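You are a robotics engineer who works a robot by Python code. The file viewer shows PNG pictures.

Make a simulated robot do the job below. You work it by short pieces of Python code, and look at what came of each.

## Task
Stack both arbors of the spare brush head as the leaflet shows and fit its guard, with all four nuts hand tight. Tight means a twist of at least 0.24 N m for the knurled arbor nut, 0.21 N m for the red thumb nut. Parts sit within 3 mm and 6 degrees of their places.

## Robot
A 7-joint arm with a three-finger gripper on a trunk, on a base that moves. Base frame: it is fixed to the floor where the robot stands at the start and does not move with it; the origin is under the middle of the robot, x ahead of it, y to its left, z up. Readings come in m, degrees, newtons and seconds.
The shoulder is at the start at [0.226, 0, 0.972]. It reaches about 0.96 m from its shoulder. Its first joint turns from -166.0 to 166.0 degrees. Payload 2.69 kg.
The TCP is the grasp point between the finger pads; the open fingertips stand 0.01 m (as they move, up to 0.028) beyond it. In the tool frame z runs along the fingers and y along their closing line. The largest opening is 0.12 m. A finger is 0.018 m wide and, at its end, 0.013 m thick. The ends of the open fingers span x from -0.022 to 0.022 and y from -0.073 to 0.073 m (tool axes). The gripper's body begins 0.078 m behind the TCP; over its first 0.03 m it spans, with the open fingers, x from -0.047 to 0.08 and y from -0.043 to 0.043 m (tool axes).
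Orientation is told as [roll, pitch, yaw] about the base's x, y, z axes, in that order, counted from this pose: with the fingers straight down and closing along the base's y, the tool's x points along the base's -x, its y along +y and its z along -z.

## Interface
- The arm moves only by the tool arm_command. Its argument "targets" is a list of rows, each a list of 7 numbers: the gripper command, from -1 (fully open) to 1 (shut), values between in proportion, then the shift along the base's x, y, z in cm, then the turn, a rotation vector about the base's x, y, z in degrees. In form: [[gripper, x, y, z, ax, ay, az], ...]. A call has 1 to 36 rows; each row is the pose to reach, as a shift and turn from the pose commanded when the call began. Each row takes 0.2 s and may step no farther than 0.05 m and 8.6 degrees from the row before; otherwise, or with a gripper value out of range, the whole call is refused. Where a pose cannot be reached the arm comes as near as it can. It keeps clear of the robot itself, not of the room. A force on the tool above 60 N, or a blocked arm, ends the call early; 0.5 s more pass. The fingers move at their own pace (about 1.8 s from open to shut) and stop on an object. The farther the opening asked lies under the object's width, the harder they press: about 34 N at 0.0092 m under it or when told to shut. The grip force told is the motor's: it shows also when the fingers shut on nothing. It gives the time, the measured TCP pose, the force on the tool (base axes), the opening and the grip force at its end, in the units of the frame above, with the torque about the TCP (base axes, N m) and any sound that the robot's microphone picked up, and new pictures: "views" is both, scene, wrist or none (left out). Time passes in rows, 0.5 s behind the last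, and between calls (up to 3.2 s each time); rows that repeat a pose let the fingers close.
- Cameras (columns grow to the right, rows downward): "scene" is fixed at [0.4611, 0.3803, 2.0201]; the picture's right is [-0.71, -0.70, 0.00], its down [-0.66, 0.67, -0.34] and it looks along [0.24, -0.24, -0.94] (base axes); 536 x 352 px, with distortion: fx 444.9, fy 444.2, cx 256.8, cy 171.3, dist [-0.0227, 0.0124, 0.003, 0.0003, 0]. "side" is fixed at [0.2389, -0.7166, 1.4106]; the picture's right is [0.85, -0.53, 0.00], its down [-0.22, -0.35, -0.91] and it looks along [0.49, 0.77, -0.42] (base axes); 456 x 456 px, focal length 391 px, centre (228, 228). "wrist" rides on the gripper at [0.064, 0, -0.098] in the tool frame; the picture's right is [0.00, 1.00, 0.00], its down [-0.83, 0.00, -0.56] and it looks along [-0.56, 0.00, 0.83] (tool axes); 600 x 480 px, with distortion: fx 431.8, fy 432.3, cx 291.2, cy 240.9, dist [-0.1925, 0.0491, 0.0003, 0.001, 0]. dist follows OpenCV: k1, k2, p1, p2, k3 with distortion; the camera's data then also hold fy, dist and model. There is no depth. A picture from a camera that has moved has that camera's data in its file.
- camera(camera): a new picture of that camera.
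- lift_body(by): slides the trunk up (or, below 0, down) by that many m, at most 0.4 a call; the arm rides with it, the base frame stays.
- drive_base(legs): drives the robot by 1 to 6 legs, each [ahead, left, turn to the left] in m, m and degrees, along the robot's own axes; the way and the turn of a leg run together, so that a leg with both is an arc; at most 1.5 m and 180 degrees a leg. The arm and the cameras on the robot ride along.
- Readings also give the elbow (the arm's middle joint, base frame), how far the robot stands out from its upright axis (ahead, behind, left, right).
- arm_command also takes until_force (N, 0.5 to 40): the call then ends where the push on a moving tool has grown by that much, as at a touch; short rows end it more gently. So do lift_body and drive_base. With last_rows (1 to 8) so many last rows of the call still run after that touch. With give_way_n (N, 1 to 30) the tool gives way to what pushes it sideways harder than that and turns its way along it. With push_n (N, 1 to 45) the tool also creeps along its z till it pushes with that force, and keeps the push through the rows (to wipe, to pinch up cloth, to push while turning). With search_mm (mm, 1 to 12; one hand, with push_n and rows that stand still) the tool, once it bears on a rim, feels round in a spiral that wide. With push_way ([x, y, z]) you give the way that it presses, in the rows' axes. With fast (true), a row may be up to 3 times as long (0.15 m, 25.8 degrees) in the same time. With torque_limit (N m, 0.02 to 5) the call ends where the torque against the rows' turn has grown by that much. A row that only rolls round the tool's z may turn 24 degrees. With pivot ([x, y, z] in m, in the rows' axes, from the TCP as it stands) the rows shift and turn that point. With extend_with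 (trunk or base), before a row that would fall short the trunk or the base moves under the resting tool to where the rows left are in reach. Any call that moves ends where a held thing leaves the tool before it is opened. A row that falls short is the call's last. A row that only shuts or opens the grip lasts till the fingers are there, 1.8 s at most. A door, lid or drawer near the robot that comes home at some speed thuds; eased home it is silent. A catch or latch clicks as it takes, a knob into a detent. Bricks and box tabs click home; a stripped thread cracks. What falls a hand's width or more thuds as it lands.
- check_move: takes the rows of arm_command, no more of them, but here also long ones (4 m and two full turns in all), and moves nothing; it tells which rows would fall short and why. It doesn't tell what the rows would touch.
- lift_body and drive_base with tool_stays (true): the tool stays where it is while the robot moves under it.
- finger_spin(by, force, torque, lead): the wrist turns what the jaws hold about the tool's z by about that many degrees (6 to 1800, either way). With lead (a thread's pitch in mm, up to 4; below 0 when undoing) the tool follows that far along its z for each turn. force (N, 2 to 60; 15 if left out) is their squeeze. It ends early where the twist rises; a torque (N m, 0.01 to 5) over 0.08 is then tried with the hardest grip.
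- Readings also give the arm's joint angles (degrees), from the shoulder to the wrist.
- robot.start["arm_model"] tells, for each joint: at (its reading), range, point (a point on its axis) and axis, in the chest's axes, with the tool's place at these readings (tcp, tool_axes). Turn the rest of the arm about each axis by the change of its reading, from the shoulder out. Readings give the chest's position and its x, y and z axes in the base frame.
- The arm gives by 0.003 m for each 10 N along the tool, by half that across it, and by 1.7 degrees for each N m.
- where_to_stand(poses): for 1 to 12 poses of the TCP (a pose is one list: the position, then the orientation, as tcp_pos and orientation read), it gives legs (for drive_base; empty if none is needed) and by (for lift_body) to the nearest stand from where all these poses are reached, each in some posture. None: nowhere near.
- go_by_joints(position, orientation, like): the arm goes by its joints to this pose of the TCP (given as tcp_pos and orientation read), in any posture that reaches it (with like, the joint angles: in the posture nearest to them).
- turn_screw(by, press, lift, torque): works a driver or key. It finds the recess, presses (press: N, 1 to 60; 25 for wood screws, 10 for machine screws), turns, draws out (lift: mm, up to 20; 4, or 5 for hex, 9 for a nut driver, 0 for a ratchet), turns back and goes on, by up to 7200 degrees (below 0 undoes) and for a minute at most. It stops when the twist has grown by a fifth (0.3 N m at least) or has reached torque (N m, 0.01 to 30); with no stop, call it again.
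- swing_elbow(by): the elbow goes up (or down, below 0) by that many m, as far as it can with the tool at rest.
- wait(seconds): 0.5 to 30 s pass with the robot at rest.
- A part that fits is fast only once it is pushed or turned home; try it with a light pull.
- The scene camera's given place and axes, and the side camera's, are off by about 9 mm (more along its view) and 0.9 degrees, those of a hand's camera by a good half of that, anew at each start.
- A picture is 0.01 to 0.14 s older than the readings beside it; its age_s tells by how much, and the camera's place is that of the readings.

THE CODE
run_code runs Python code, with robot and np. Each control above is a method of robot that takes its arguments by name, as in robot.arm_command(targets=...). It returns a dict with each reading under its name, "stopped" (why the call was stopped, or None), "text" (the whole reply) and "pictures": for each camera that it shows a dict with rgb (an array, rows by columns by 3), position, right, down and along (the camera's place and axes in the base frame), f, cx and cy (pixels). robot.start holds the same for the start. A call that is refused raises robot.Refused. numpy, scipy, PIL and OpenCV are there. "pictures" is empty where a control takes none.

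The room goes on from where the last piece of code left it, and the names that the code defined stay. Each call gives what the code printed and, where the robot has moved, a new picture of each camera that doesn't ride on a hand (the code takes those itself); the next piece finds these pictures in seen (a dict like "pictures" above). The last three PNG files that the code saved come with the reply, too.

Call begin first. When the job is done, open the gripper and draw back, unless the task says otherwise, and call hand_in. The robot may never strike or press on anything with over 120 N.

Request:
begin()

```text
The code runs in /workdir/runs/start0.
time_s: 0.0
tcp_pos: [0.2768, 0.3125, 0.9995]
orientation: [0.1, -0.2, 0.1]
force: [-1.0, 0.4, 0.2]
wrist_torque: [-0.03, 0.0, 0.0]
width: 0.12
grip_force: 0.0
joint angles: [-6.8, 117.9, -57.7, 122.0, -49.2, 98.8, -39.8]
elbow: [0.5309, 0.0686, 1.1559]
trunk travel left (down, up): [-0.549, 0.064]
robot x, y, heading: [-0.0003, 0.0005, 0.2]
stands out: [0.606, 0.306, 0.394, 0.306]
chest position: [0.1258, 0.0003, 0.9726]
chest axes: [[1.0, 0.0, 0.0], [0.0, 1.0, 0.0], [0.0, 0.0, 1.0]]
at 0 s; pictures: scene, side
```

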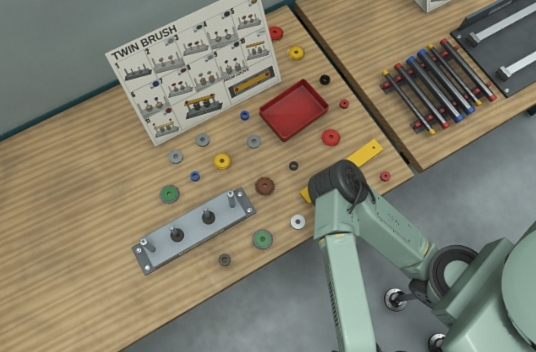

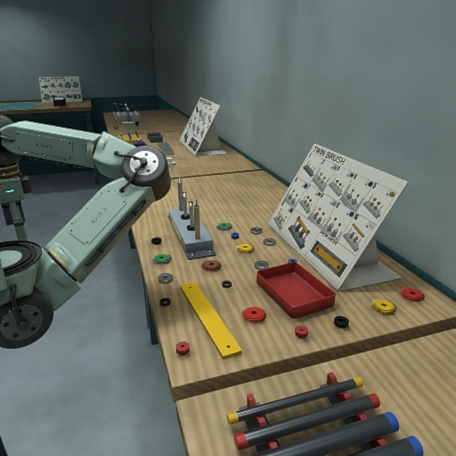

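```python
import pprint
s=robot.start
for k,v in s.items():
    if k!='pictures': print(k, v)
for k,p in s['pictures'].items():
    print(k,{a:(b if a!='rgb' else b.shape) for a,b in p.items()})
from PIL import Image
import cv2
def save(rgb,name,scale=1,box=None):
    im=Image.fromarray(np.asarray(rgb).astype(np.uint8))
    if box: im=im.crop(box)
    if scale!=1: im=im.resize((int(im.width*scale),int(im.height*scale)),Image.LANCZOS)
    im.save(name)
save(s['pictures']['scene']['rgb'],'a.png',4,(90,0,420,300))
save(s['pictures']['side']['rgb'],'b.png',4,(130,130,440,380))
r=robot.camera(camera='wrist')
print(r['text'])
print({a:(b if a!='rgb' else b.shape) for a,b in r['pictures']['wrist'].items()})
save(r['pictures']['wrist']['rgb'],'c.png',1)
```

```text
stopped None
text time_s: 0.0
tcp_pos: [0.2768, 0.3125, 0.9995]
orientation: [0.1, -0.2, 0.1]
force: [-1.0, 0.4, 0.2]
wrist_torque: [-0.03, 0.0, 0.0]
width: 0.12
grip_force: 0.0
joint angles: [-6.8, 117.9, -57.7, 122.0, -49.2, 98.8, -39.8]
elbow: [0.5309, 0.0686, 1.1559]
trunk travel left (down, up): [-0.549, 0.064]
robot x, y, heading: [-0.0003, 0.0005, 0.2]
stands out: [0.606, 0.306, 0.394, 0.306]
chest position: [0.1258, 0.0003, 0.9726]
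chest axes: [[1.0, 0.0, 0.0], [0.0, 1.0, 0.0], [0.0, 0.0, 1.0]]
time_s 0.0
tcp_pos [0.2768, 0.3125, 0.9995]
orientation [0.1, -0.2, 0.1]
force [-1.0, 0.4, 0.2]
wrist_torque [-0.03, 0.0, 0.0]
width 0.12
grip_force 0.0
joint angles [-6.8, 117.9, -57.7, 122.0, -49.2, 98.8, -39.8]
elbow [0.5309, 0.0686, 1.1559]
trunk travel left (down, up) [-0.549, 0.064]
robot x, y, heading [-0.0003, 0.0005, 0.2]
stands out [0.606, 0.306, 0.394, 0.306]
chest position [0.1258, 0.0003, 0.9726]
chest axes [[1.0, 0.0, 0.0], [0.0, 1.0, 0.0], [0.0, 0.0, 1.0]]
arm_model {'at': [-6.79, 117.92, -57.71, 122.0, -49.22, 98.82, -39.78], 'range': [[-164.0, 164.0], [-66.0, 124.0], [-147.0, 147.0], [2.0, 147.0], [-164.0, 164.0], [-115.0, 115.0], [-172.0, 172.0]], 'point': [[0.1, 0.0, 0.1], [0.1, 0.0, 0.0], [0.1948, 0.0113, 0.0506], [0.4036, 0.0662, 0.1852], [0.3357, 0.1572, 0.2256], [0.1496, 0.3118, 0.2628], [0.1497, 0.3118, 0.1928]], 'axis': [[0.0, 0.0, -1.0], [0.1183, -0.993, 0.0], [0.8774, 0.1045, 0.4683], [-0.3299, -0.5773, 0.7469], [-0.7604, 0.6314, 0.1521], [-0.6391, -0.7691, -0.0023], [0.0024, 0.001, -1.0]], 'slides': [False, False, False, False, False, False, False], 'tcp': [0.1501, 0.312, 0.0274], 'tool_axes': [[-1.0, -0.001, -0.0024], [-0.001, 1.0, 0.001], [0.0024, 0.001, -1.0]]}
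scene {'position': array([0.4611, 0.3803, 2.0201]), 'right': array([-0.7147, -0.6994,  0.    ]), 'down': array([-0.6574,  0.6718, -0.3415]), 'along': array([ 0.2388, -0.244 , -0.9399]), 'f': 444.9, 'cx': 256.8, 'cy': 171.3, 'fy': 444.2, 'dist': array([-0.0227,  0.0124,  0.003 ,  0.0003,  0.    ]), 'model': 'radial', 'age_s': 0.046, 'rgb': (352, 536, 3)}
wrist {'position': array([0.2121, 0.3113, 1.0988]), 'right': array([-0.0051,  1.    ,  0.0011]), 'down': array([0.8301, 0.0036, 0.5577]), 'along': array([ 0.5577,  0.0037, -0.83  ]), 'f': 431.8, 'cx': 291.2, 'cy': 240.9, 'fy': 432.3, 'dist': array([-0.1925,  0.0491,  0.0003,  0.001 ,  0.    ]), 'model': 'radial', 'age_s': 0.035, 'rgb': (480, 600, 3)}
side {'position': array([ 0.2389, -0.7166,  1.4106]), 'right': array([ 0.8452, -0.5345,  0.    ]), 'down': array([-0.2229, -0.3524, -0.9089]), 'along': array([ 0.4858,  0.7682, -0.417 ]), 'f': 391.2, 'cx': 228.0, 'cy': 228.0, 'age_s': 0.071, 'rgb': (456, 456, 3)}
taken
{'position': array([0.2121, 0.3113, 1.0988]), 'right': array([-0.0051,  1.    ,  0.0011]), 'down': array([0.8301, 0.0036, 0.5577]), 'along': array([ 0.5577,  0.0037, -0.83  ]), 'f': 431.8, 'cx': 291.2, 'cy': 240.9, 'fy': 432.3, 'dist': array([-0.1925,  0.0491,  0.0003,  0.001 ,  0.    ]), 'model': 'radial', 'age_s': 0.035, 'rgb': (480, 600, 3)}
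at 0 s; pictures: a.png, b.png, c.png
```

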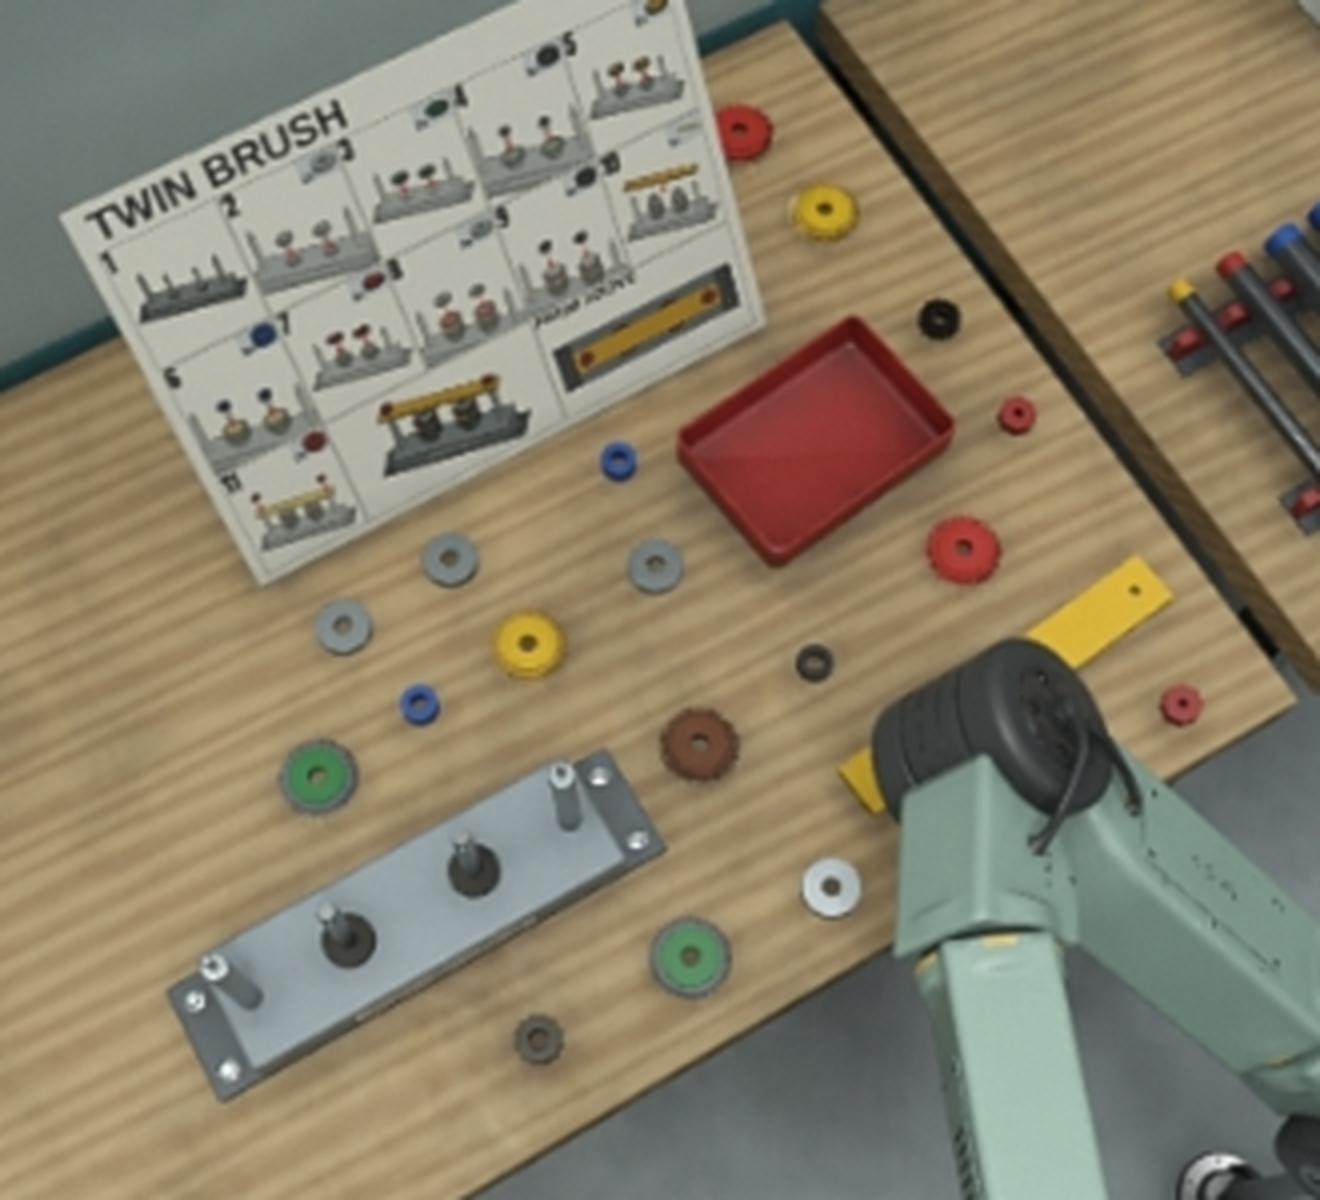

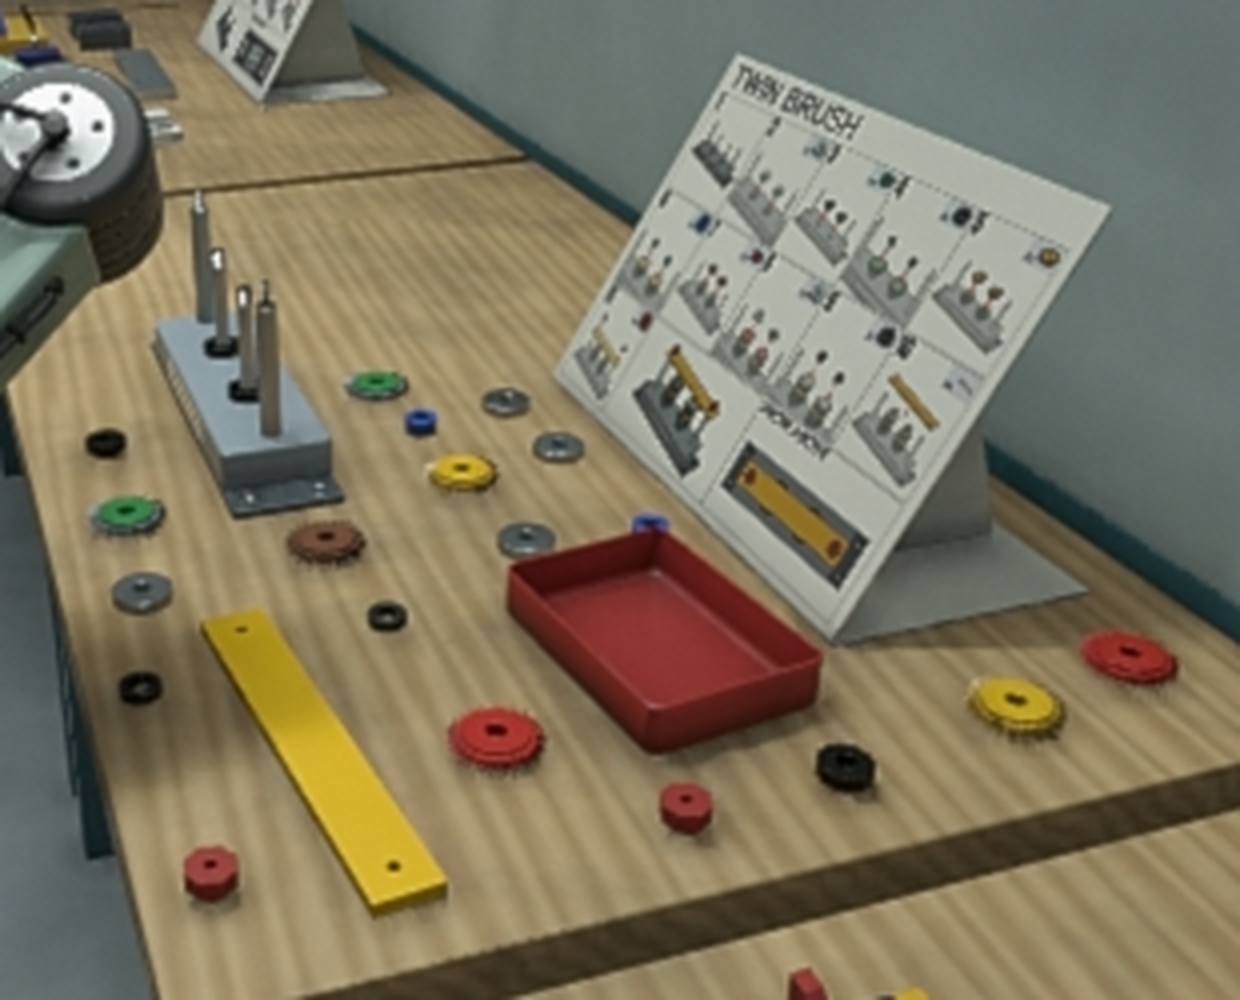

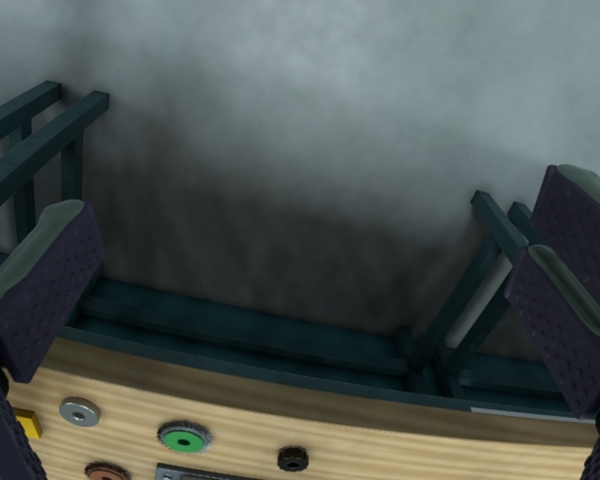

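```python
from scipy.spatial.transform import Rotation as Rot
def Kof(p): return np.array([[p['f'],0,p['cx']],[0,p.get('fy',p['f']),p['cy']],[0,0,1.]])
def ray(p,u,v):
    d=np.array(p.get('dist',np.zeros(5)),float)
    x=cv2.undistortPointsIter(np.array([[[u,v]]],float),Kof(p),d,None,None,(cv2.TERM_CRITERIA_COUNT|cv2.TERM_CRITERIA_EPS,50,1e-9))[0,0]
    w=x[0]*np.array(p['right'])+x[1]*np.array(p['down'])+np.array(p['along'])
    return np.array(p['position']),w/np.linalg.norm(w)
def onz(p,u,v,z):
    o,w=ray(p,u,v); return o+w*(z-o[2])/w[2]
def tri(obs):
    A=np.zeros((3,3));b=np.zeros(3);rs=[]
    for p,u,v in obs:
        o,w=ray(p,u,v);M=np.eye(3)-np.outer(w,w);A+=M;b+=M@o;rs.append((o,M))
    X=np.linalg.solve(A,b)
    return X,[round(float(np.linalg.norm(M@(X-o))),4) for o,M in rs]
def proj(p,X):
    X=np.atleast_2d(X)-np.array(p['position'])
    c=np.stack([X@np.array(p['right']),X@np.array(p['down']),X@np.array(p['along'])],1)
    uv,_=cv2.projectPoints(c,np.zeros(3),np.zeros(3),Kof(p),np.array(p.get('dist',np.zeros(5)),float))
    return uv[:,0,:]
sc=s['pictures']['scene'];sd=s['pictures']['side']
A=lambda u,v:(sc,90+u/4-.5,v/4-.5)
B=lambda u,v:(sd,130+u/4-.5,130+v/4-.5)
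pts={'greenA':((318,775),(377,383)),'greenB':((690,957),(128,512)),'yelA':((528,643),(462,468)),'yelB':((825,208),(1016,700)),
'redA':((963,547),(497,731)),'redB':((740,128),(1130,652)),'brown':((700,743),(325,537)),'w1':((343,625),(506,400)),'w2':((450,557),(558,445)),'w3':((656,563),(527,537)),'w4':((831,886),(142,589)),
'blueA':((420,703),(421,417)),'blueB':((618,460),(651,521)),'blk1':((814,662),(387,612)),'nutA':((539,1038),(105,438)),'nutB':((940,318),(846,762)),'tn1':((1017,413),(686,800)),'tn2':((1181,703),(210,865)),
'ghole':((1134,590),(393,866)),'postR':((561,770),(266,283)),'postL':((212,963),(198,192)),'arbR':((462,840),(243,288)),'arbL':((326,912),(217,251)),
'leafBL':((262,585),(555,375)),'leafBR':((765,322),(835,640)),'leafTL':((62,215),(738,55)),'tablecorner':((1297,703),(165,1020))}
rough={}
for k,(a,b) in pts.items():
    X,e=tri([A(*a),B(*b)]);rough[k]=X;print(k,X.round(3),e)
```

```text
greenA [0.87  0.296 0.876] [0.0068, 0.0068]
greenB [0.607 0.208 0.871] [0.0061, 0.0061]
yelA [0.84  0.13  0.876] [0.0047, 0.0047]
yelB [ 0.94  -0.278  0.875] [0.0, 0.0]
redA [ 0.676 -0.138  0.871] [0.0024, 0.0024]
redB [ 1.036 -0.285  0.877] [0.0001, 0.0001]
brown [0.704 0.099 0.874] [0.0052, 0.0052]
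w1 [0.94  0.211 0.876] [0.0058, 0.0058]
w2 [0.925 0.124 0.876] [0.0053, 0.0053]
w3 [0.82  0.025 0.874] [0.004, 0.004]
w4 [0.573 0.109 0.87 ] [0.0061, 0.0061]
blueA [0.858 0.213 0.881] [0.0055, 0.0055]
blueB [ 0.896 -0.013  0.881] [0.0018, 0.0018]
blk1 [0.691 0.    0.871] [0.0037, 0.0037]
nutA [0.636 0.314 0.879] [0.008, 0.008]
nutB [ 0.813 -0.266  0.876] [0.0003, 0.0003]
tn1 [ 0.719 -0.245  0.876] [0.0008, 0.0008]
tn2 [ 0.491 -0.153  0.873] [0.0035, 0.0035]
ghole [ 0.569 -0.198  0.869] [0.0024, 0.0024]
postR [0.719 0.204 1.023] [0.0043, 0.0043]
postL [0.775 0.423 1.024] [0.0073, 0.0073]
arbR [0.736 0.272 0.995] [0.0058, 0.0058]
arbL [0.76  0.358 0.995] [0.0078, 0.0078]
leafBL [1.004 0.23  0.876] [0.005, 0.005]
leafBR [ 0.904 -0.175  0.871] [0.0008, 0.0008]
leafTL [1.143 0.192 1.138] [0.0043, 0.0043]
tablecorner [ 0.435 -0.217  0.858] [0.0025, 0.0025]
at 0 s; pictures: none, as the robot has not moved
```

```python
R0=np.diag([-1.,1,-1])
def Rof(o): return Rot.from_euler('xyz',o,degrees=True).as_matrix()@R0
def oof(R): return Rot.from_matrix(R@R0.T).as_euler('xyz',degrees=True)
ST={'r':s,'g':-1.0}
LOG=[]
def upd(r):
    if 'tcp_pos' in r: ST['r']=r
    return r
def cur(): 
    r=ST['r']; return np.array(r['tcp_pos'],float),Rof(r['orientation'])
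def brief(r=None):
    r=r or ST['r']
    print('t',r['time_s'],'tcp',r['tcp_pos'],'ori',r['orientation'],'F',r['force'],'T',r['wrist_torque'],'w',r['width'],'g',r['grip_force'],'elb',r['elbow'],'stop',r['stopped'])
def rows_to(dp,rv,g,step=0.04,astep=7,nmin=1,ease=True):
    n=max(nmin,int(np.ceil(np.linalg.norm(dp)/step)),int(np.ceil(np.linalg.norm(rv)/astep)))
    return [[g,*(np.array(dp)*100*(i+1)/n),*(np.array(rv)*(i+1)/n)] for i in range(n)]
def cmd(rows,**k):
    rows=[[float(x) for x in r] for r in rows]
    ST['g']=rows[-1][0]
    return upd(robot.arm_command(targets=rows,**k))
def delta(p,o):
    p0,Rc=cur()
    dp=np.array(p,float)-p0 if p is not None else np.zeros(3)
    rv=Rot.from_matrix(Rof(o)@Rc.T).as_rotvec(degrees=True) if o is not None else np.zeros(3)
    return dp,rv
def chk(p,o):
    dp,rv=delta(p,o)
    r=robot.check_move(targets=[[float(x) for x in q] for q in rows_to(dp,rv,ST['g'])])
    return r
def goto(p,o=None,g=None,step=0.04,astep=7,**k):
    dp,rv=delta(p,o)
    g=ST['g'] if g is None else g
    return cmd(rows_to(dp,rv,g,step,astep),**k)
def rel(dp,rv=(0,0,0),g=None,step=0.04,astep=7,**k):
    g=ST['g'] if g is None else g
    return cmd(rows_to(np.array(dp,float),np.array(rv,float),g,step,astep),**k)
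def wrist():
    return robot.camera(camera='wrist')['pictures']['wrist']
CAMT=np.array([0.064,0,-0.098])
def tcp_for_cam(c,o): return np.array(c)-Rof(o)@CAMT
r=rel([0,0,0.15]);print(r['text'])
o=[0,-27,-14];p=tcp_for_cam([0.72,0.08,1.18],o);print(p)
print(chk(p,o)['text'])
allp=[[*rough[k][:2],0.875,0,0,-14] for k in rough if k[:4] not in('leaf','tabl')]
print(robot.where_to_stand(poses=[[1.036,-0.285,0.875,0,0,-14],[0.775,0.423,1.06,0,0,-14],[0.491,-0.153,0.875,0,0,-14],[0.94,0.211,0.875,0,0,-14]])['text'])
```

```text
time_s: 1.3
tcp_pos: [0.2745, 0.3119, 1.1353]
orientation: [0.2, 0.1, 0.1]
force: [0.5, -0.6, 0.0]
wrist_torque: [-0.01, 0.02, 0.01]
width: 0.12
grip_force: 0.1
joint angles: [-12.8, 123.9, -47.7, 102.0, -42.9, 115.2, -40.6]
elbow: [0.4997, 0.0879, 1.1948]
out of reach, approached as far as the arm can: row 4 (row 4: joint 2, 6 at its end (1 is at the shoulder); short by 0.015 m and 0.0 degrees)
joints allow a turn about the tool's z of: [210.0, -130.0]
trunk travel left (down, up): [-0.549, 0.064]
robot x, y, heading: [-0.0003, 0.0005, 0.2]
stands out: [0.574, 0.306, 0.393, 0.306]
chest position: [0.1258, 0.0003, 0.9725]
chest axes: [[1.0, 0.0, 0.0001], [0.0, 1.0, 0.0], [-0.0001, 0.0, 1.0]]
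[0.81850004 0.05544118 1.12173675]
would fall short: row 1, 2, 3, 4, 5, 6, 7 (row 1: joint 2, 6 at its end (1 is at the shoulder); short by 0.01 m and 1.0 degrees; another posture of the arm reaches the last pose; with extend_with the robot looks for a place from which the rows are in reach)
legs: [[0.375, 0.15, 0.0], [0.0, 0.0, -15.0]]
by: 0.0
at 1 s; pictures: scene, side
```

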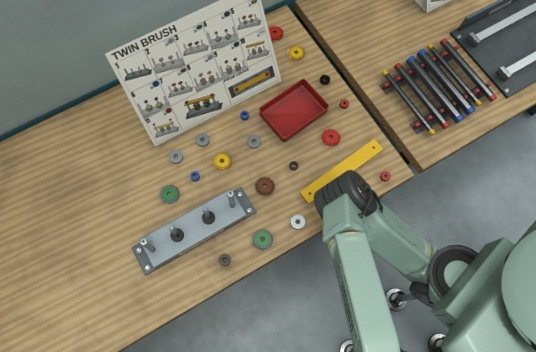

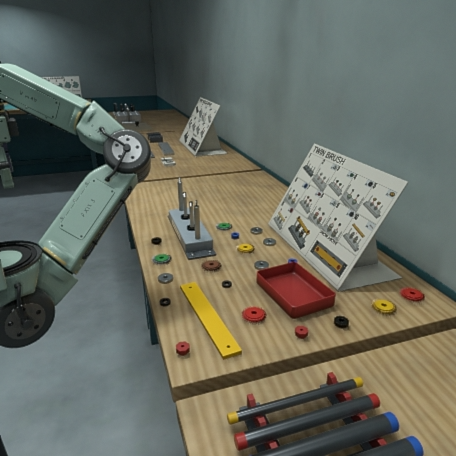

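```python
AM=s['arm_model']
AT=np.array(AM['at']);PT=np.array(AM['point']);AX=np.array(AM['axis']);AX/=np.linalg.norm(AX,axis=1)[:,None];RG=np.array(AM['range'])
TA=np.array(AM['tool_axes']).T
def fk(q,chest=None,cax=None):
    R=np.eye(3);t=np.zeros(3);pts=[]
    for i in range(7):
        pts.append(R@PT[i]+t)
        Ri=Rot.from_rotvec(AX[i]*np.radians(q[i]-AT[i])).as_matrix()
        t=R@(PT[i]-Ri@PT[i])+t;R=R@Ri
    p=R@np.array(AM['tcp'])+t;Rt=R@TA
    r=ST['r']
    c=np.array(r['chest position'] if chest is None else chest);C=np.array(r['chest axes']).T if cax is None else cax
    return C@p+c,C@Rt,np.array([C@x+c for x in pts])
p,Rt,pp=fk(ST['r']['joint angles']);print(p,oof(Rt),pp.round(3))
from scipy.optimize import least_squares
def ik(p,o,q0,chest=None,cax=None,w=1e-4,elbz=None):
    Rd=Rof(o)
    def f(q):
        a,R,pp=fk(q,chest,cax)
        e=[*(a-p),*(0.2*Rot.from_matrix(R@Rd.T).as_rotvec()),*(w*np.radians(q-q0))]
        if elbz is not None: e.append(0.01*(pp[3,2]-elbz))
        return e
    r=least_squares(f,np.clip(q0,RG[:,0]+1.1,RG[:,1]-1.1),bounds=(RG[:,0]+1,RG[:,1]-1))
    return r.x,np.linalg.norm(r.fun[:6]),fk(r.x,chest,cax)[2]
w0=s['pictures']['wrist']
for uv in [(100,100),(52,90),(480,200),(518,210)]: print(onz(w0,*uv,0).round(3))
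for uv in [(100,372),(300,415),(560,447)]: print(onz(w0,*uv,0.865).round(3))
r=upd(robot.lift_body(by=0.06));print(r['text'])
```

```text
[0.27447217 0.31190372 1.13589206] [0.22656313 0.18769508 0.10961568] [[0.226 0.    1.073]
 [0.226 0.    0.973]
 [0.313 0.02  1.033]
 [0.498 0.089 1.193]
 [0.443 0.168 1.266]
 [0.275 0.311 1.371]
 [0.275 0.311 1.301]]
[ 0.504 -0.193  0.   ]
[ 0.468 -0.326  0.   ]
[0.801 0.88  0.   ]
[0.832 1.016 0.   ]
[0.509 0.144 0.865]
[0.565 0.321 0.865]
[0.657 0.627 0.865]
time_s: 2.6
tcp_pos: [0.2761, 0.3111, 1.1965]
orientation: [0.3, 0.2, 0.0]
force: [-0.3, 0.6, 1.0]
wrist_torque: [0.04, -0.03, 0.05]
width: 0.12
grip_force: 0.2
joint angles: [-12.9, 123.7, -47.6, 102.0, -43.0, 115.3, -40.4]
elbow: [0.4973, 0.0895, 1.2506]
trunk travel left (down, up): [-0.609, 0.004]
robot x, y, heading: [-0.0003, 0.0005, 0.2]
stands out: [0.575, 0.306, 0.393, 0.306]
chest position: [0.1263, -0.0003, 1.0324]
chest axes: [[1.0, 0.0, -0.0002], [0.0, 1.0, 0.0], [0.0002, 0.0, 1.0]]
at 3 s; pictures: scene, side
```

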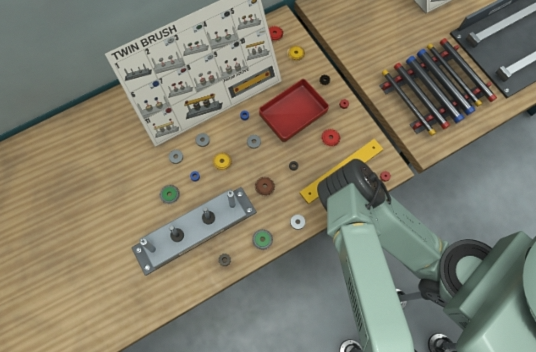

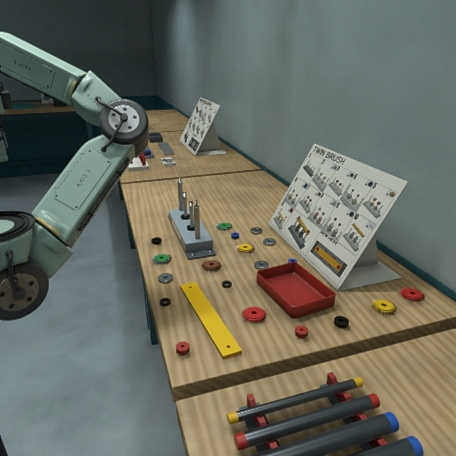

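```python
print(chk([0.55,0.27,1.13],[0,-10,-5])['text'])
o=[0,-27,-14];p=tcp_for_cam([0.72,0.08,1.18],o)
print(chk(p,o)['text'])
q=np.array(ST['r']['joint angles'])
for pp_,oo in [([0.55,0.27,1.13],[0,-10,-5]),(p,o)]:
    q,e,pp=ik(pp_,oo,q);print(q.round(1),e,pp[3].round(3),pp[5].round(3))
```

```text
every row is in reach
every row is in reach
[ 15.2 116.6 -58.8 100.8 -66.1 114.  -79.2] 4.632960876028004e-08 [ 0.537 -0.054  1.21 ] [0.509 0.274 1.362]
[  38.1  113.8  -69.2   85.   -92.   100.  -117.2] 4.60177386685003e-08 [ 0.502 -0.174  1.189] [0.715 0.081 1.332]
at 3 s; pictures: scene, side
```

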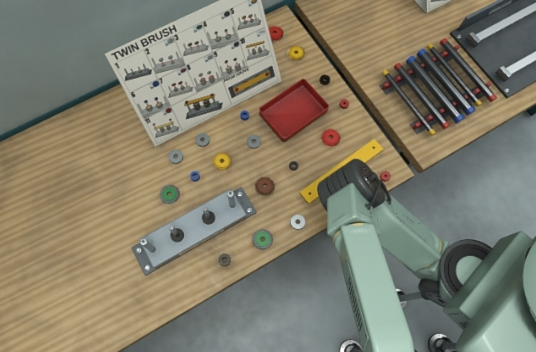

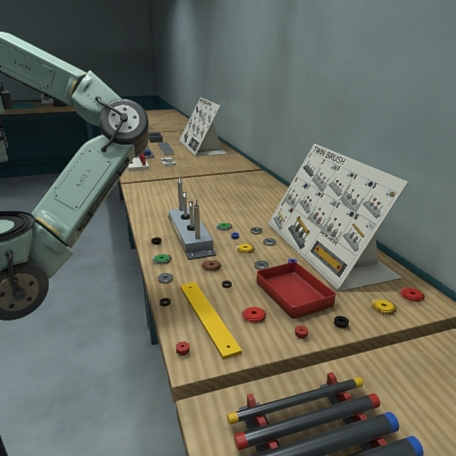

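```python
r=goto([0.55,0.25,1.14],[0,-10,-5]);brief()
r=goto(p,o);print(r['text'])
W={}
W['leaf0']=wrist();save(W['leaf0']['rgb'][::-1,::-1],'a.png',2)
```

```text
t 4.8 tcp [0.5504, 0.2488, 1.1393] ori [0.0, -10.0, -5.1] F [-0.5, -0.3, 0.7] T [0.0, 0.01, 0.03] w 0.12 g 0.0 elb [0.5351, -0.0679, 1.2114] stop None
time_s: 7.2
tcp_pos: [0.8197, 0.0563, 1.1204]
orientation: [-0.3, -26.9, -13.7]
force: [-0.8, 0.4, -0.6]
wrist_torque: [-0.02, 0.0, -0.03]
width: 0.12
grip_force: 0.0
joint angles: [37.1, 112.7, -68.2, 84.4, -93.4, 101.4, -117.6]
elbow: [0.5045, -0.169, 1.181]
joints allow a turn about the tool's z of: [290.0, -50.0]
trunk travel left (down, up): [-0.609, 0.004]
robot x, y, heading: [-0.0003, 0.0005, 0.2]
stands out: [0.86, 0.306, 0.306, 0.306]
chest position: [0.1262, -0.0003, 1.0329]
chest axes: [[1.0, 0.0, 0.0], [0.0, 1.0, 0.0], [0.0, 0.0, 1.0]]
at 7 s; pictures: scene, side, a.png
```

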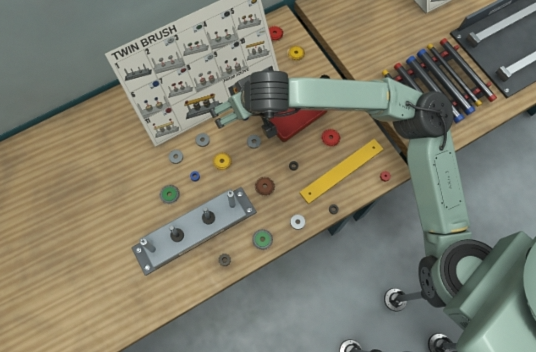

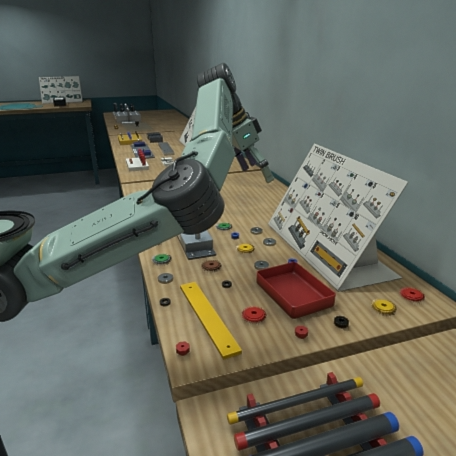

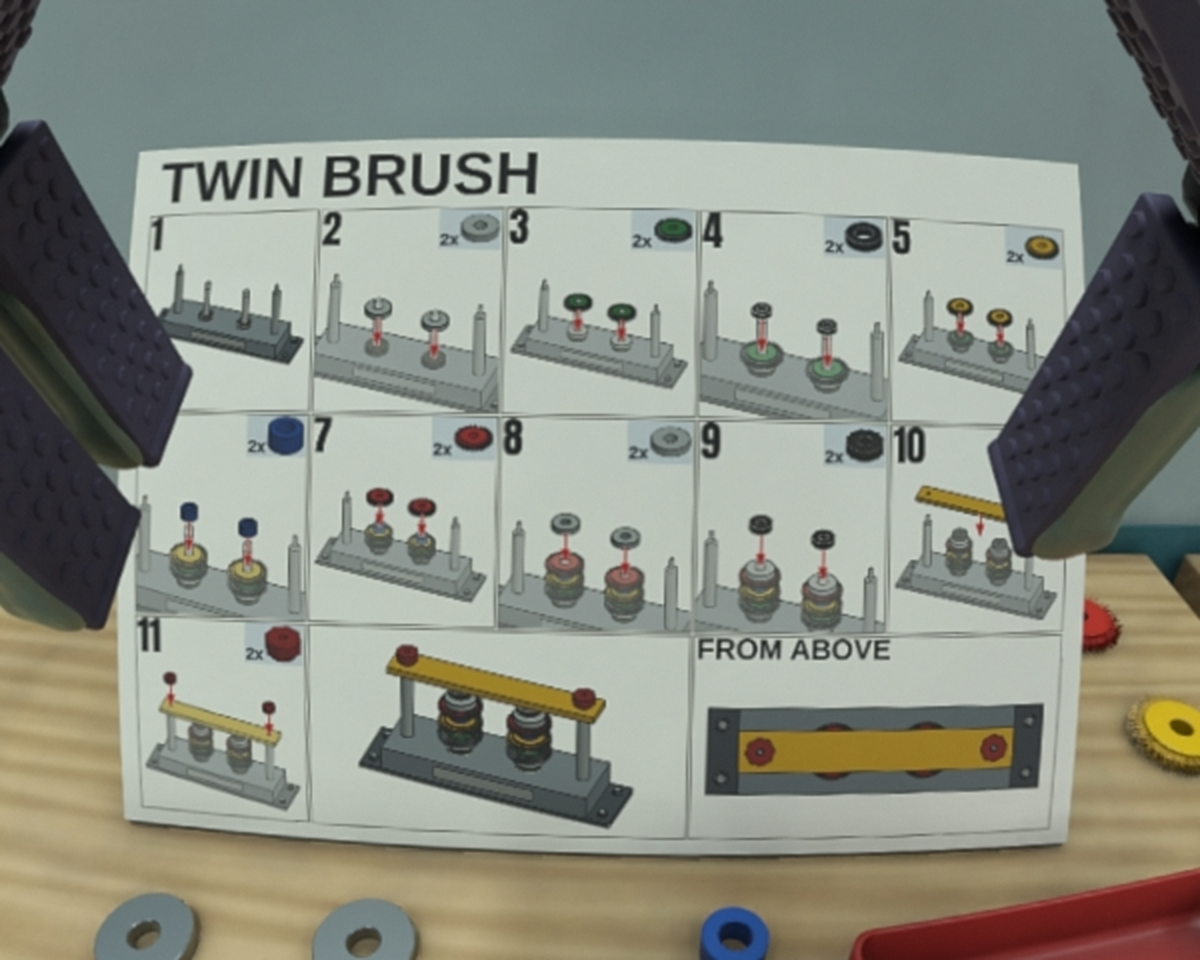

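```python
w=W['leaf0'];al=np.array(w['along']);rt=np.array(w['right']);dn=np.array(w['down'])
n_=np.cross(rough['leafBR']-rough['leafBL'],rough['leafTL']-rough['leafBL']);n_/=np.linalg.norm(n_)
print(n_,al,(w['position']-rough['leafBL'])@n_)
p0,_=cur()
pl=p0+al*0.11+rt*0.06
print(chk(pl,o)['text'])
r=goto(pl,o);brief();W['leaf1']=wrist();save(W['leaf1']['rgb'][::-1,::-1],'a.png',2)
pl=p0+al*0.11-rt*0.14
print(chk(pl,o)['text'])
r=goto(pl,o);brief();W['leaf2']=wrist();save(W['leaf2']['rgb'][::-1,::-1],'b.png',2)
```

```text
[-0.85188687  0.20388627  0.48240974] [ 0.8457 -0.207  -0.4919] 0.35809207711039065
every row is in reach
t 8.5 tcp [0.9249, 0.0939, 1.0666] ori [0.3, -26.7, -14.2] F [-0.5, -0.2, 0.2] T [0.02, -0.03, 0.01] w 0.12 g 0.0 elb [0.5554, -0.0892, 1.1541] stop None
every row is in reach
t 10.2 tcp [0.8797, -0.1033, 1.0659] ori [0.4, -27.2, -14.1] F [0.6, 0.1, -0.2] T [-0.01, 0.03, 0.0] w 0.12 g 0.1 elb [0.477, -0.2365, 1.142] stop None
at 10 s; pictures: scene, side, a.png, b.png
```

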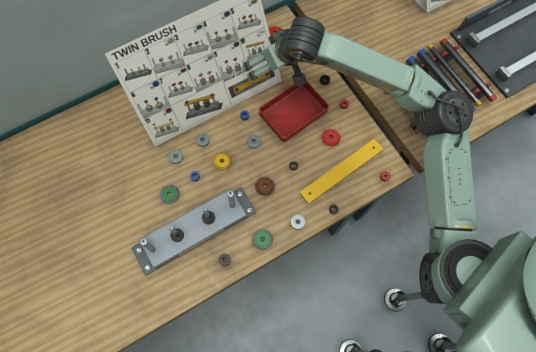

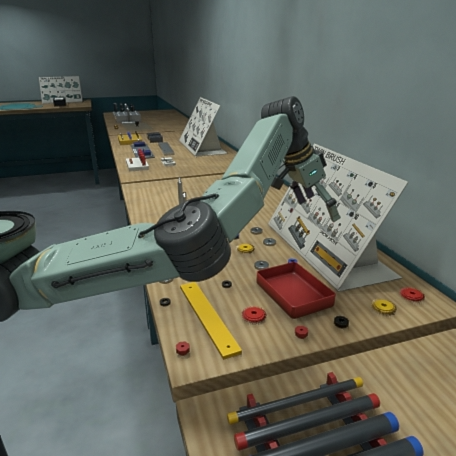

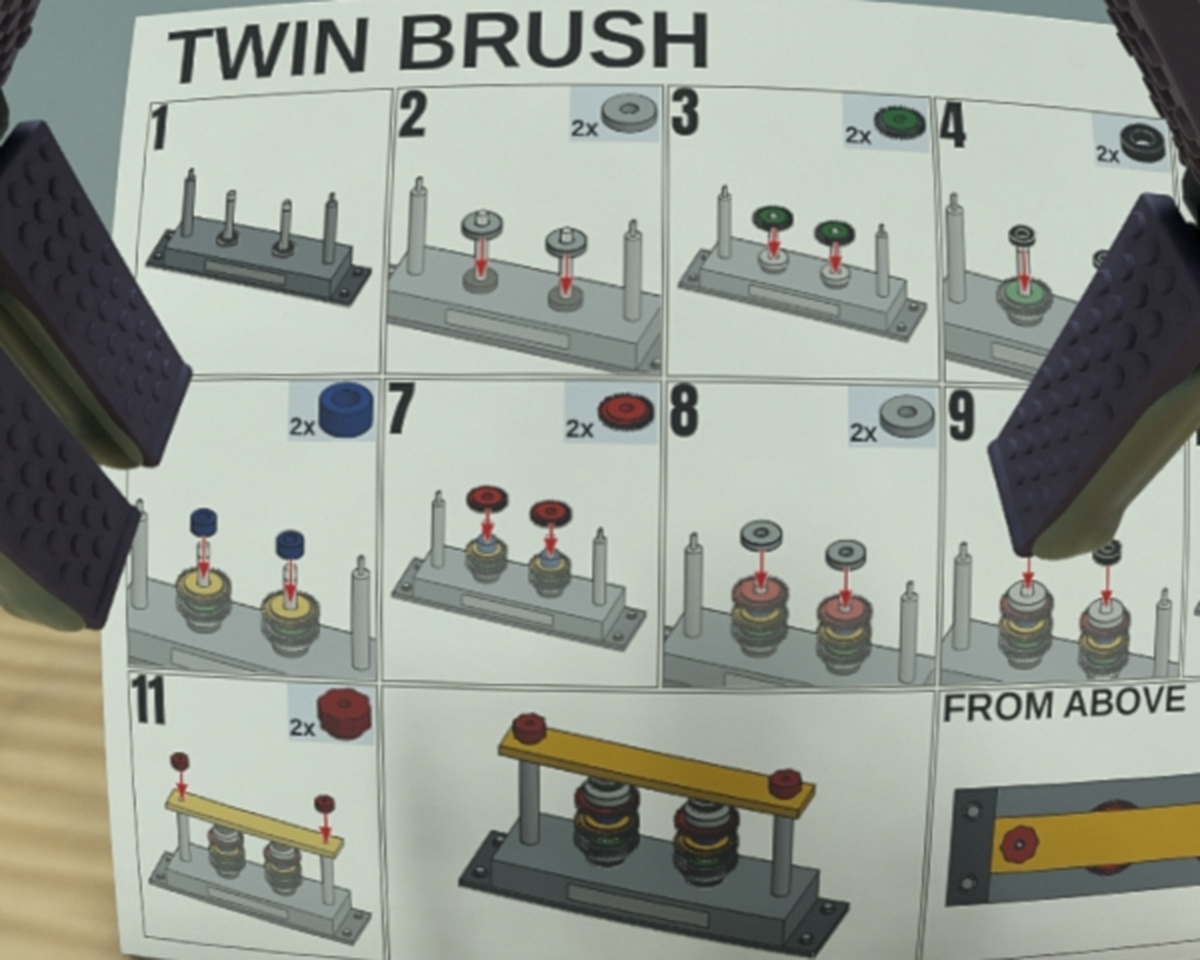

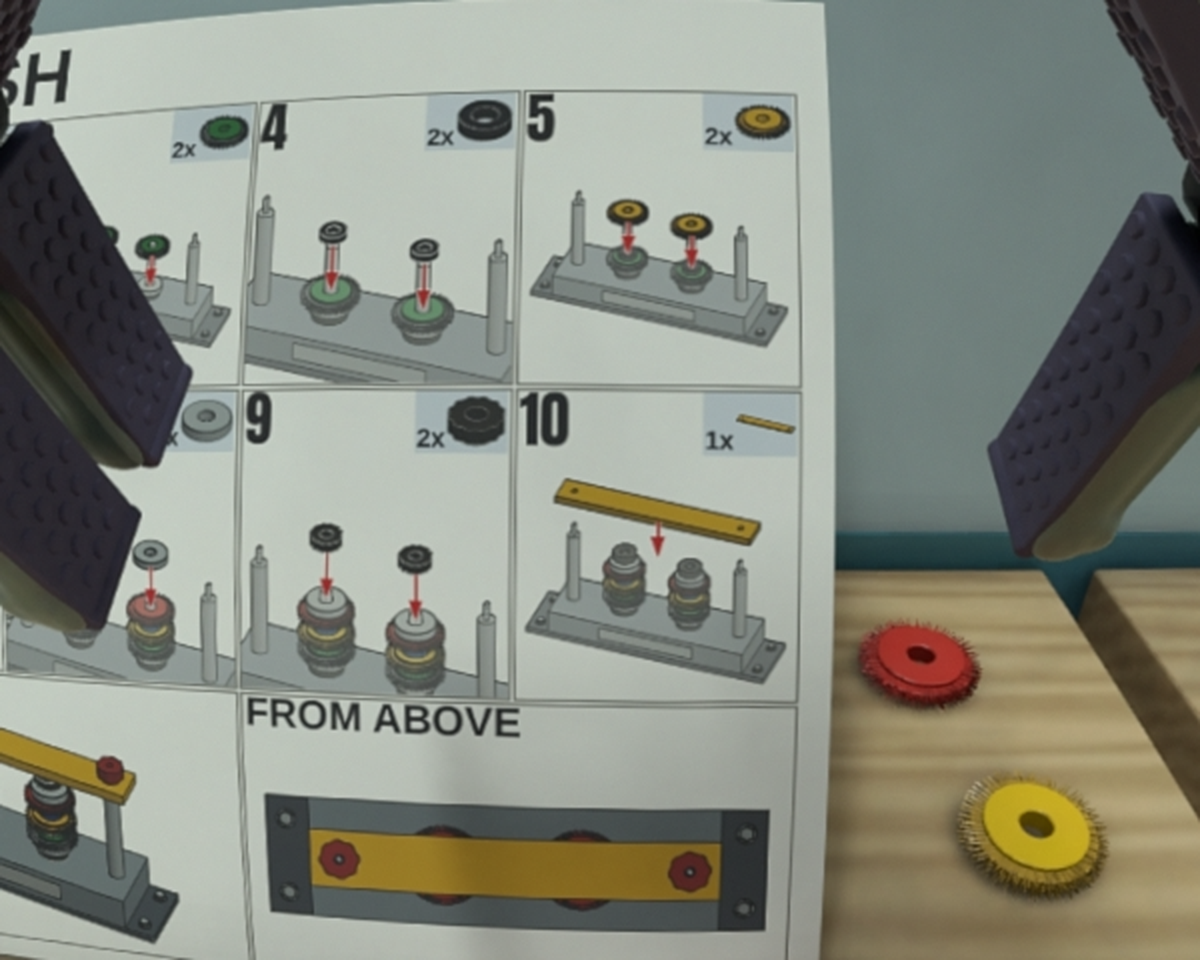

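```python
r=goto([0.62,-0.02,1.13],[0,-5,-14]);brief()
r=upd(robot.drive_base(legs=[[0.082,0.185,0],[0,0,-14.3]]));print(r['text'])
W['d0']=wrist();save(W['d0']['rgb'][::-1,::-1],'a.png',2)
```

```text
t 12.2 tcp [0.6184, -0.0207, 1.1302] ori [-0.4, -5.5, -13.8] F [0.4, -0.3, 0.0] T [0.0, 0.03, -0.04] w 0.12 g 0.1 elb [0.4029, -0.2669, 1.1957] stop None
time_s: 15.2
tcp_pos: [0.676, 0.0142, 1.1307]
orientation: [-0.5, -5.2, -28.3]
force: [0.6, 0.9, 0.1]
wrist_torque: [-0.04, 0.01, -0.01]
width: 0.12
grip_force: 0.0
joint angles: [61.6, 114.0, -54.6, 103.7, -60.6, 113.2, -110.7]
elbow: [0.4062, -0.1709, 1.195]
trunk travel left (down, up): [-0.608, 0.005]
robot x, y, heading: [0.0794, 0.1916, -14.5]
stands out: [0.66, 0.306, 0.306, 0.335]
chest position: [0.2045, 0.1579, 1.0302]
chest axes: [[0.9685, -0.2489, 0.0], [0.2489, 0.9685, -0.0004], [0.0001, 0.0004, 1.0]]
at 15 s; pictures: scene, side, a.png
```

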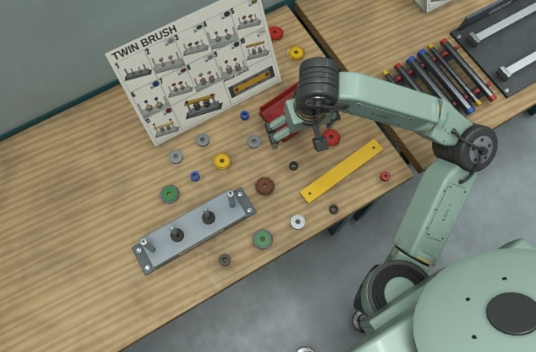

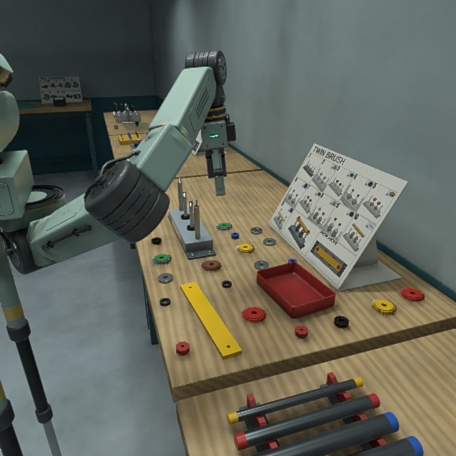

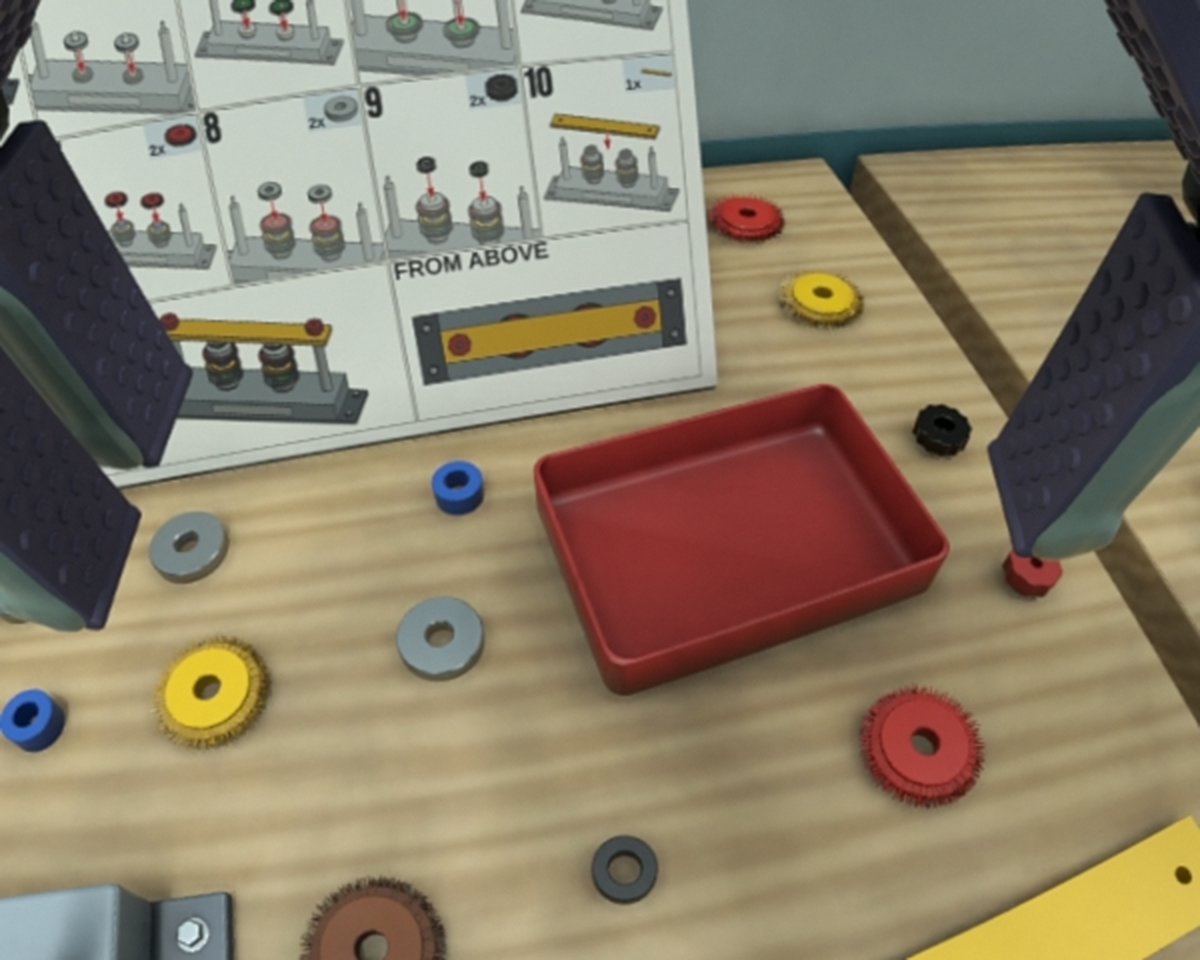

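```python
def fwd(yaw): return np.array([np.cos(np.radians(yaw)),np.sin(np.radians(yaw)),0])
def shot(name):
    r=upd(robot.wait(seconds=0.5))
    w=wrist();w['tcp']=np.array(r['tcp_pos']);w['ori']=np.array(r['orientation']);w['q']=r['joint angles'];w['width']=r['width'];W[name]=w;return w
def sgoto(p,o=None,**k):
    c=chk(p,o if o is not None else ST['r']['orientation'])
    if 'every row is in reach' not in c['text']:
        print('NOT OK',np.round(p,3),o,c['text']);raise RuntimeError('reach')
    return goto(p,o,**k)
def sheet(names,fn,scale=1,cols=2,flip=True):
    ims=[W[n]['rgb'][::-1,::-1] if flip else W[n]['rgb'] for n in names]
    while len(ims)%cols: ims.append(np.zeros_like(ims[0]))
    save(np.vstack([np.hstack(ims[i:i+cols]) for i in range(0,len(ims),cols)]),fn,scale)
T=np.array([0.76,0.27,1.09])
names=[]
for i,(yaw,d) in enumerate([(-14,0.10),(25,0.10),(-59,0.10),(-104,0.10)]):
    sgoto(T-d*fwd(yaw),[0,0,yaw]);shot(f's{i}');brief();print(ST['r']['joint angles']);names.append(f's{i}')
sheet(names,'a.png',1.3)
```

```text
t 17.8 tcp [0.6642, 0.2929, 1.0914] ori [0.0, 0.1, -14.1] F [-0.4, -1.2, 0.0] T [-0.01, 0.0, -0.01] w 0.12 g 0.0 elb [0.5636, -0.0362, 1.2116] stop None
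[23.8, 118.0, -63.8, 104.6, -55.0, 105.0, -88.2]
t 19.9 tcp [0.6691, 0.2299, 1.0873] ori [0.1, -0.3, 25.1] F [-0.5, -0.3, 0.3] T [-0.02, -0.02, 0.02] w 0.12 g 0.0 elb [0.5507, -0.08, 1.1789] stop None
[31.2, 111.1, -58.1, 108.2, -58.1, 110.5, -130.4]
t 23.4 tcp [0.7078, 0.3543, 1.0914] ori [0.0, 0.1, -59.0] F [-0.1, -0.4, 0.4] T [-0.01, -0.03, 0.02] w 0.12 g 0.0 elb [0.5942, 0.0263, 1.2183] stop None
[11.2, 119.1, -71.5, 92.4, -58.9, 104.8, -45.2]
t 25.6 tcp [0.7854, 0.3669, 1.0889] ori [-0.1, 0.0, -104.0] F [0.2, -0.1, -0.3] T [-0.02, 0.0, -0.04] w 0.12 g 0.1 elb [0.6061, 0.0729, 1.2151] stop None
[3.1, 120.3, -81.3, 75.2, -61.9, 104.8, -12.3]
at 26 s; pictures: scene, side, a.png
```

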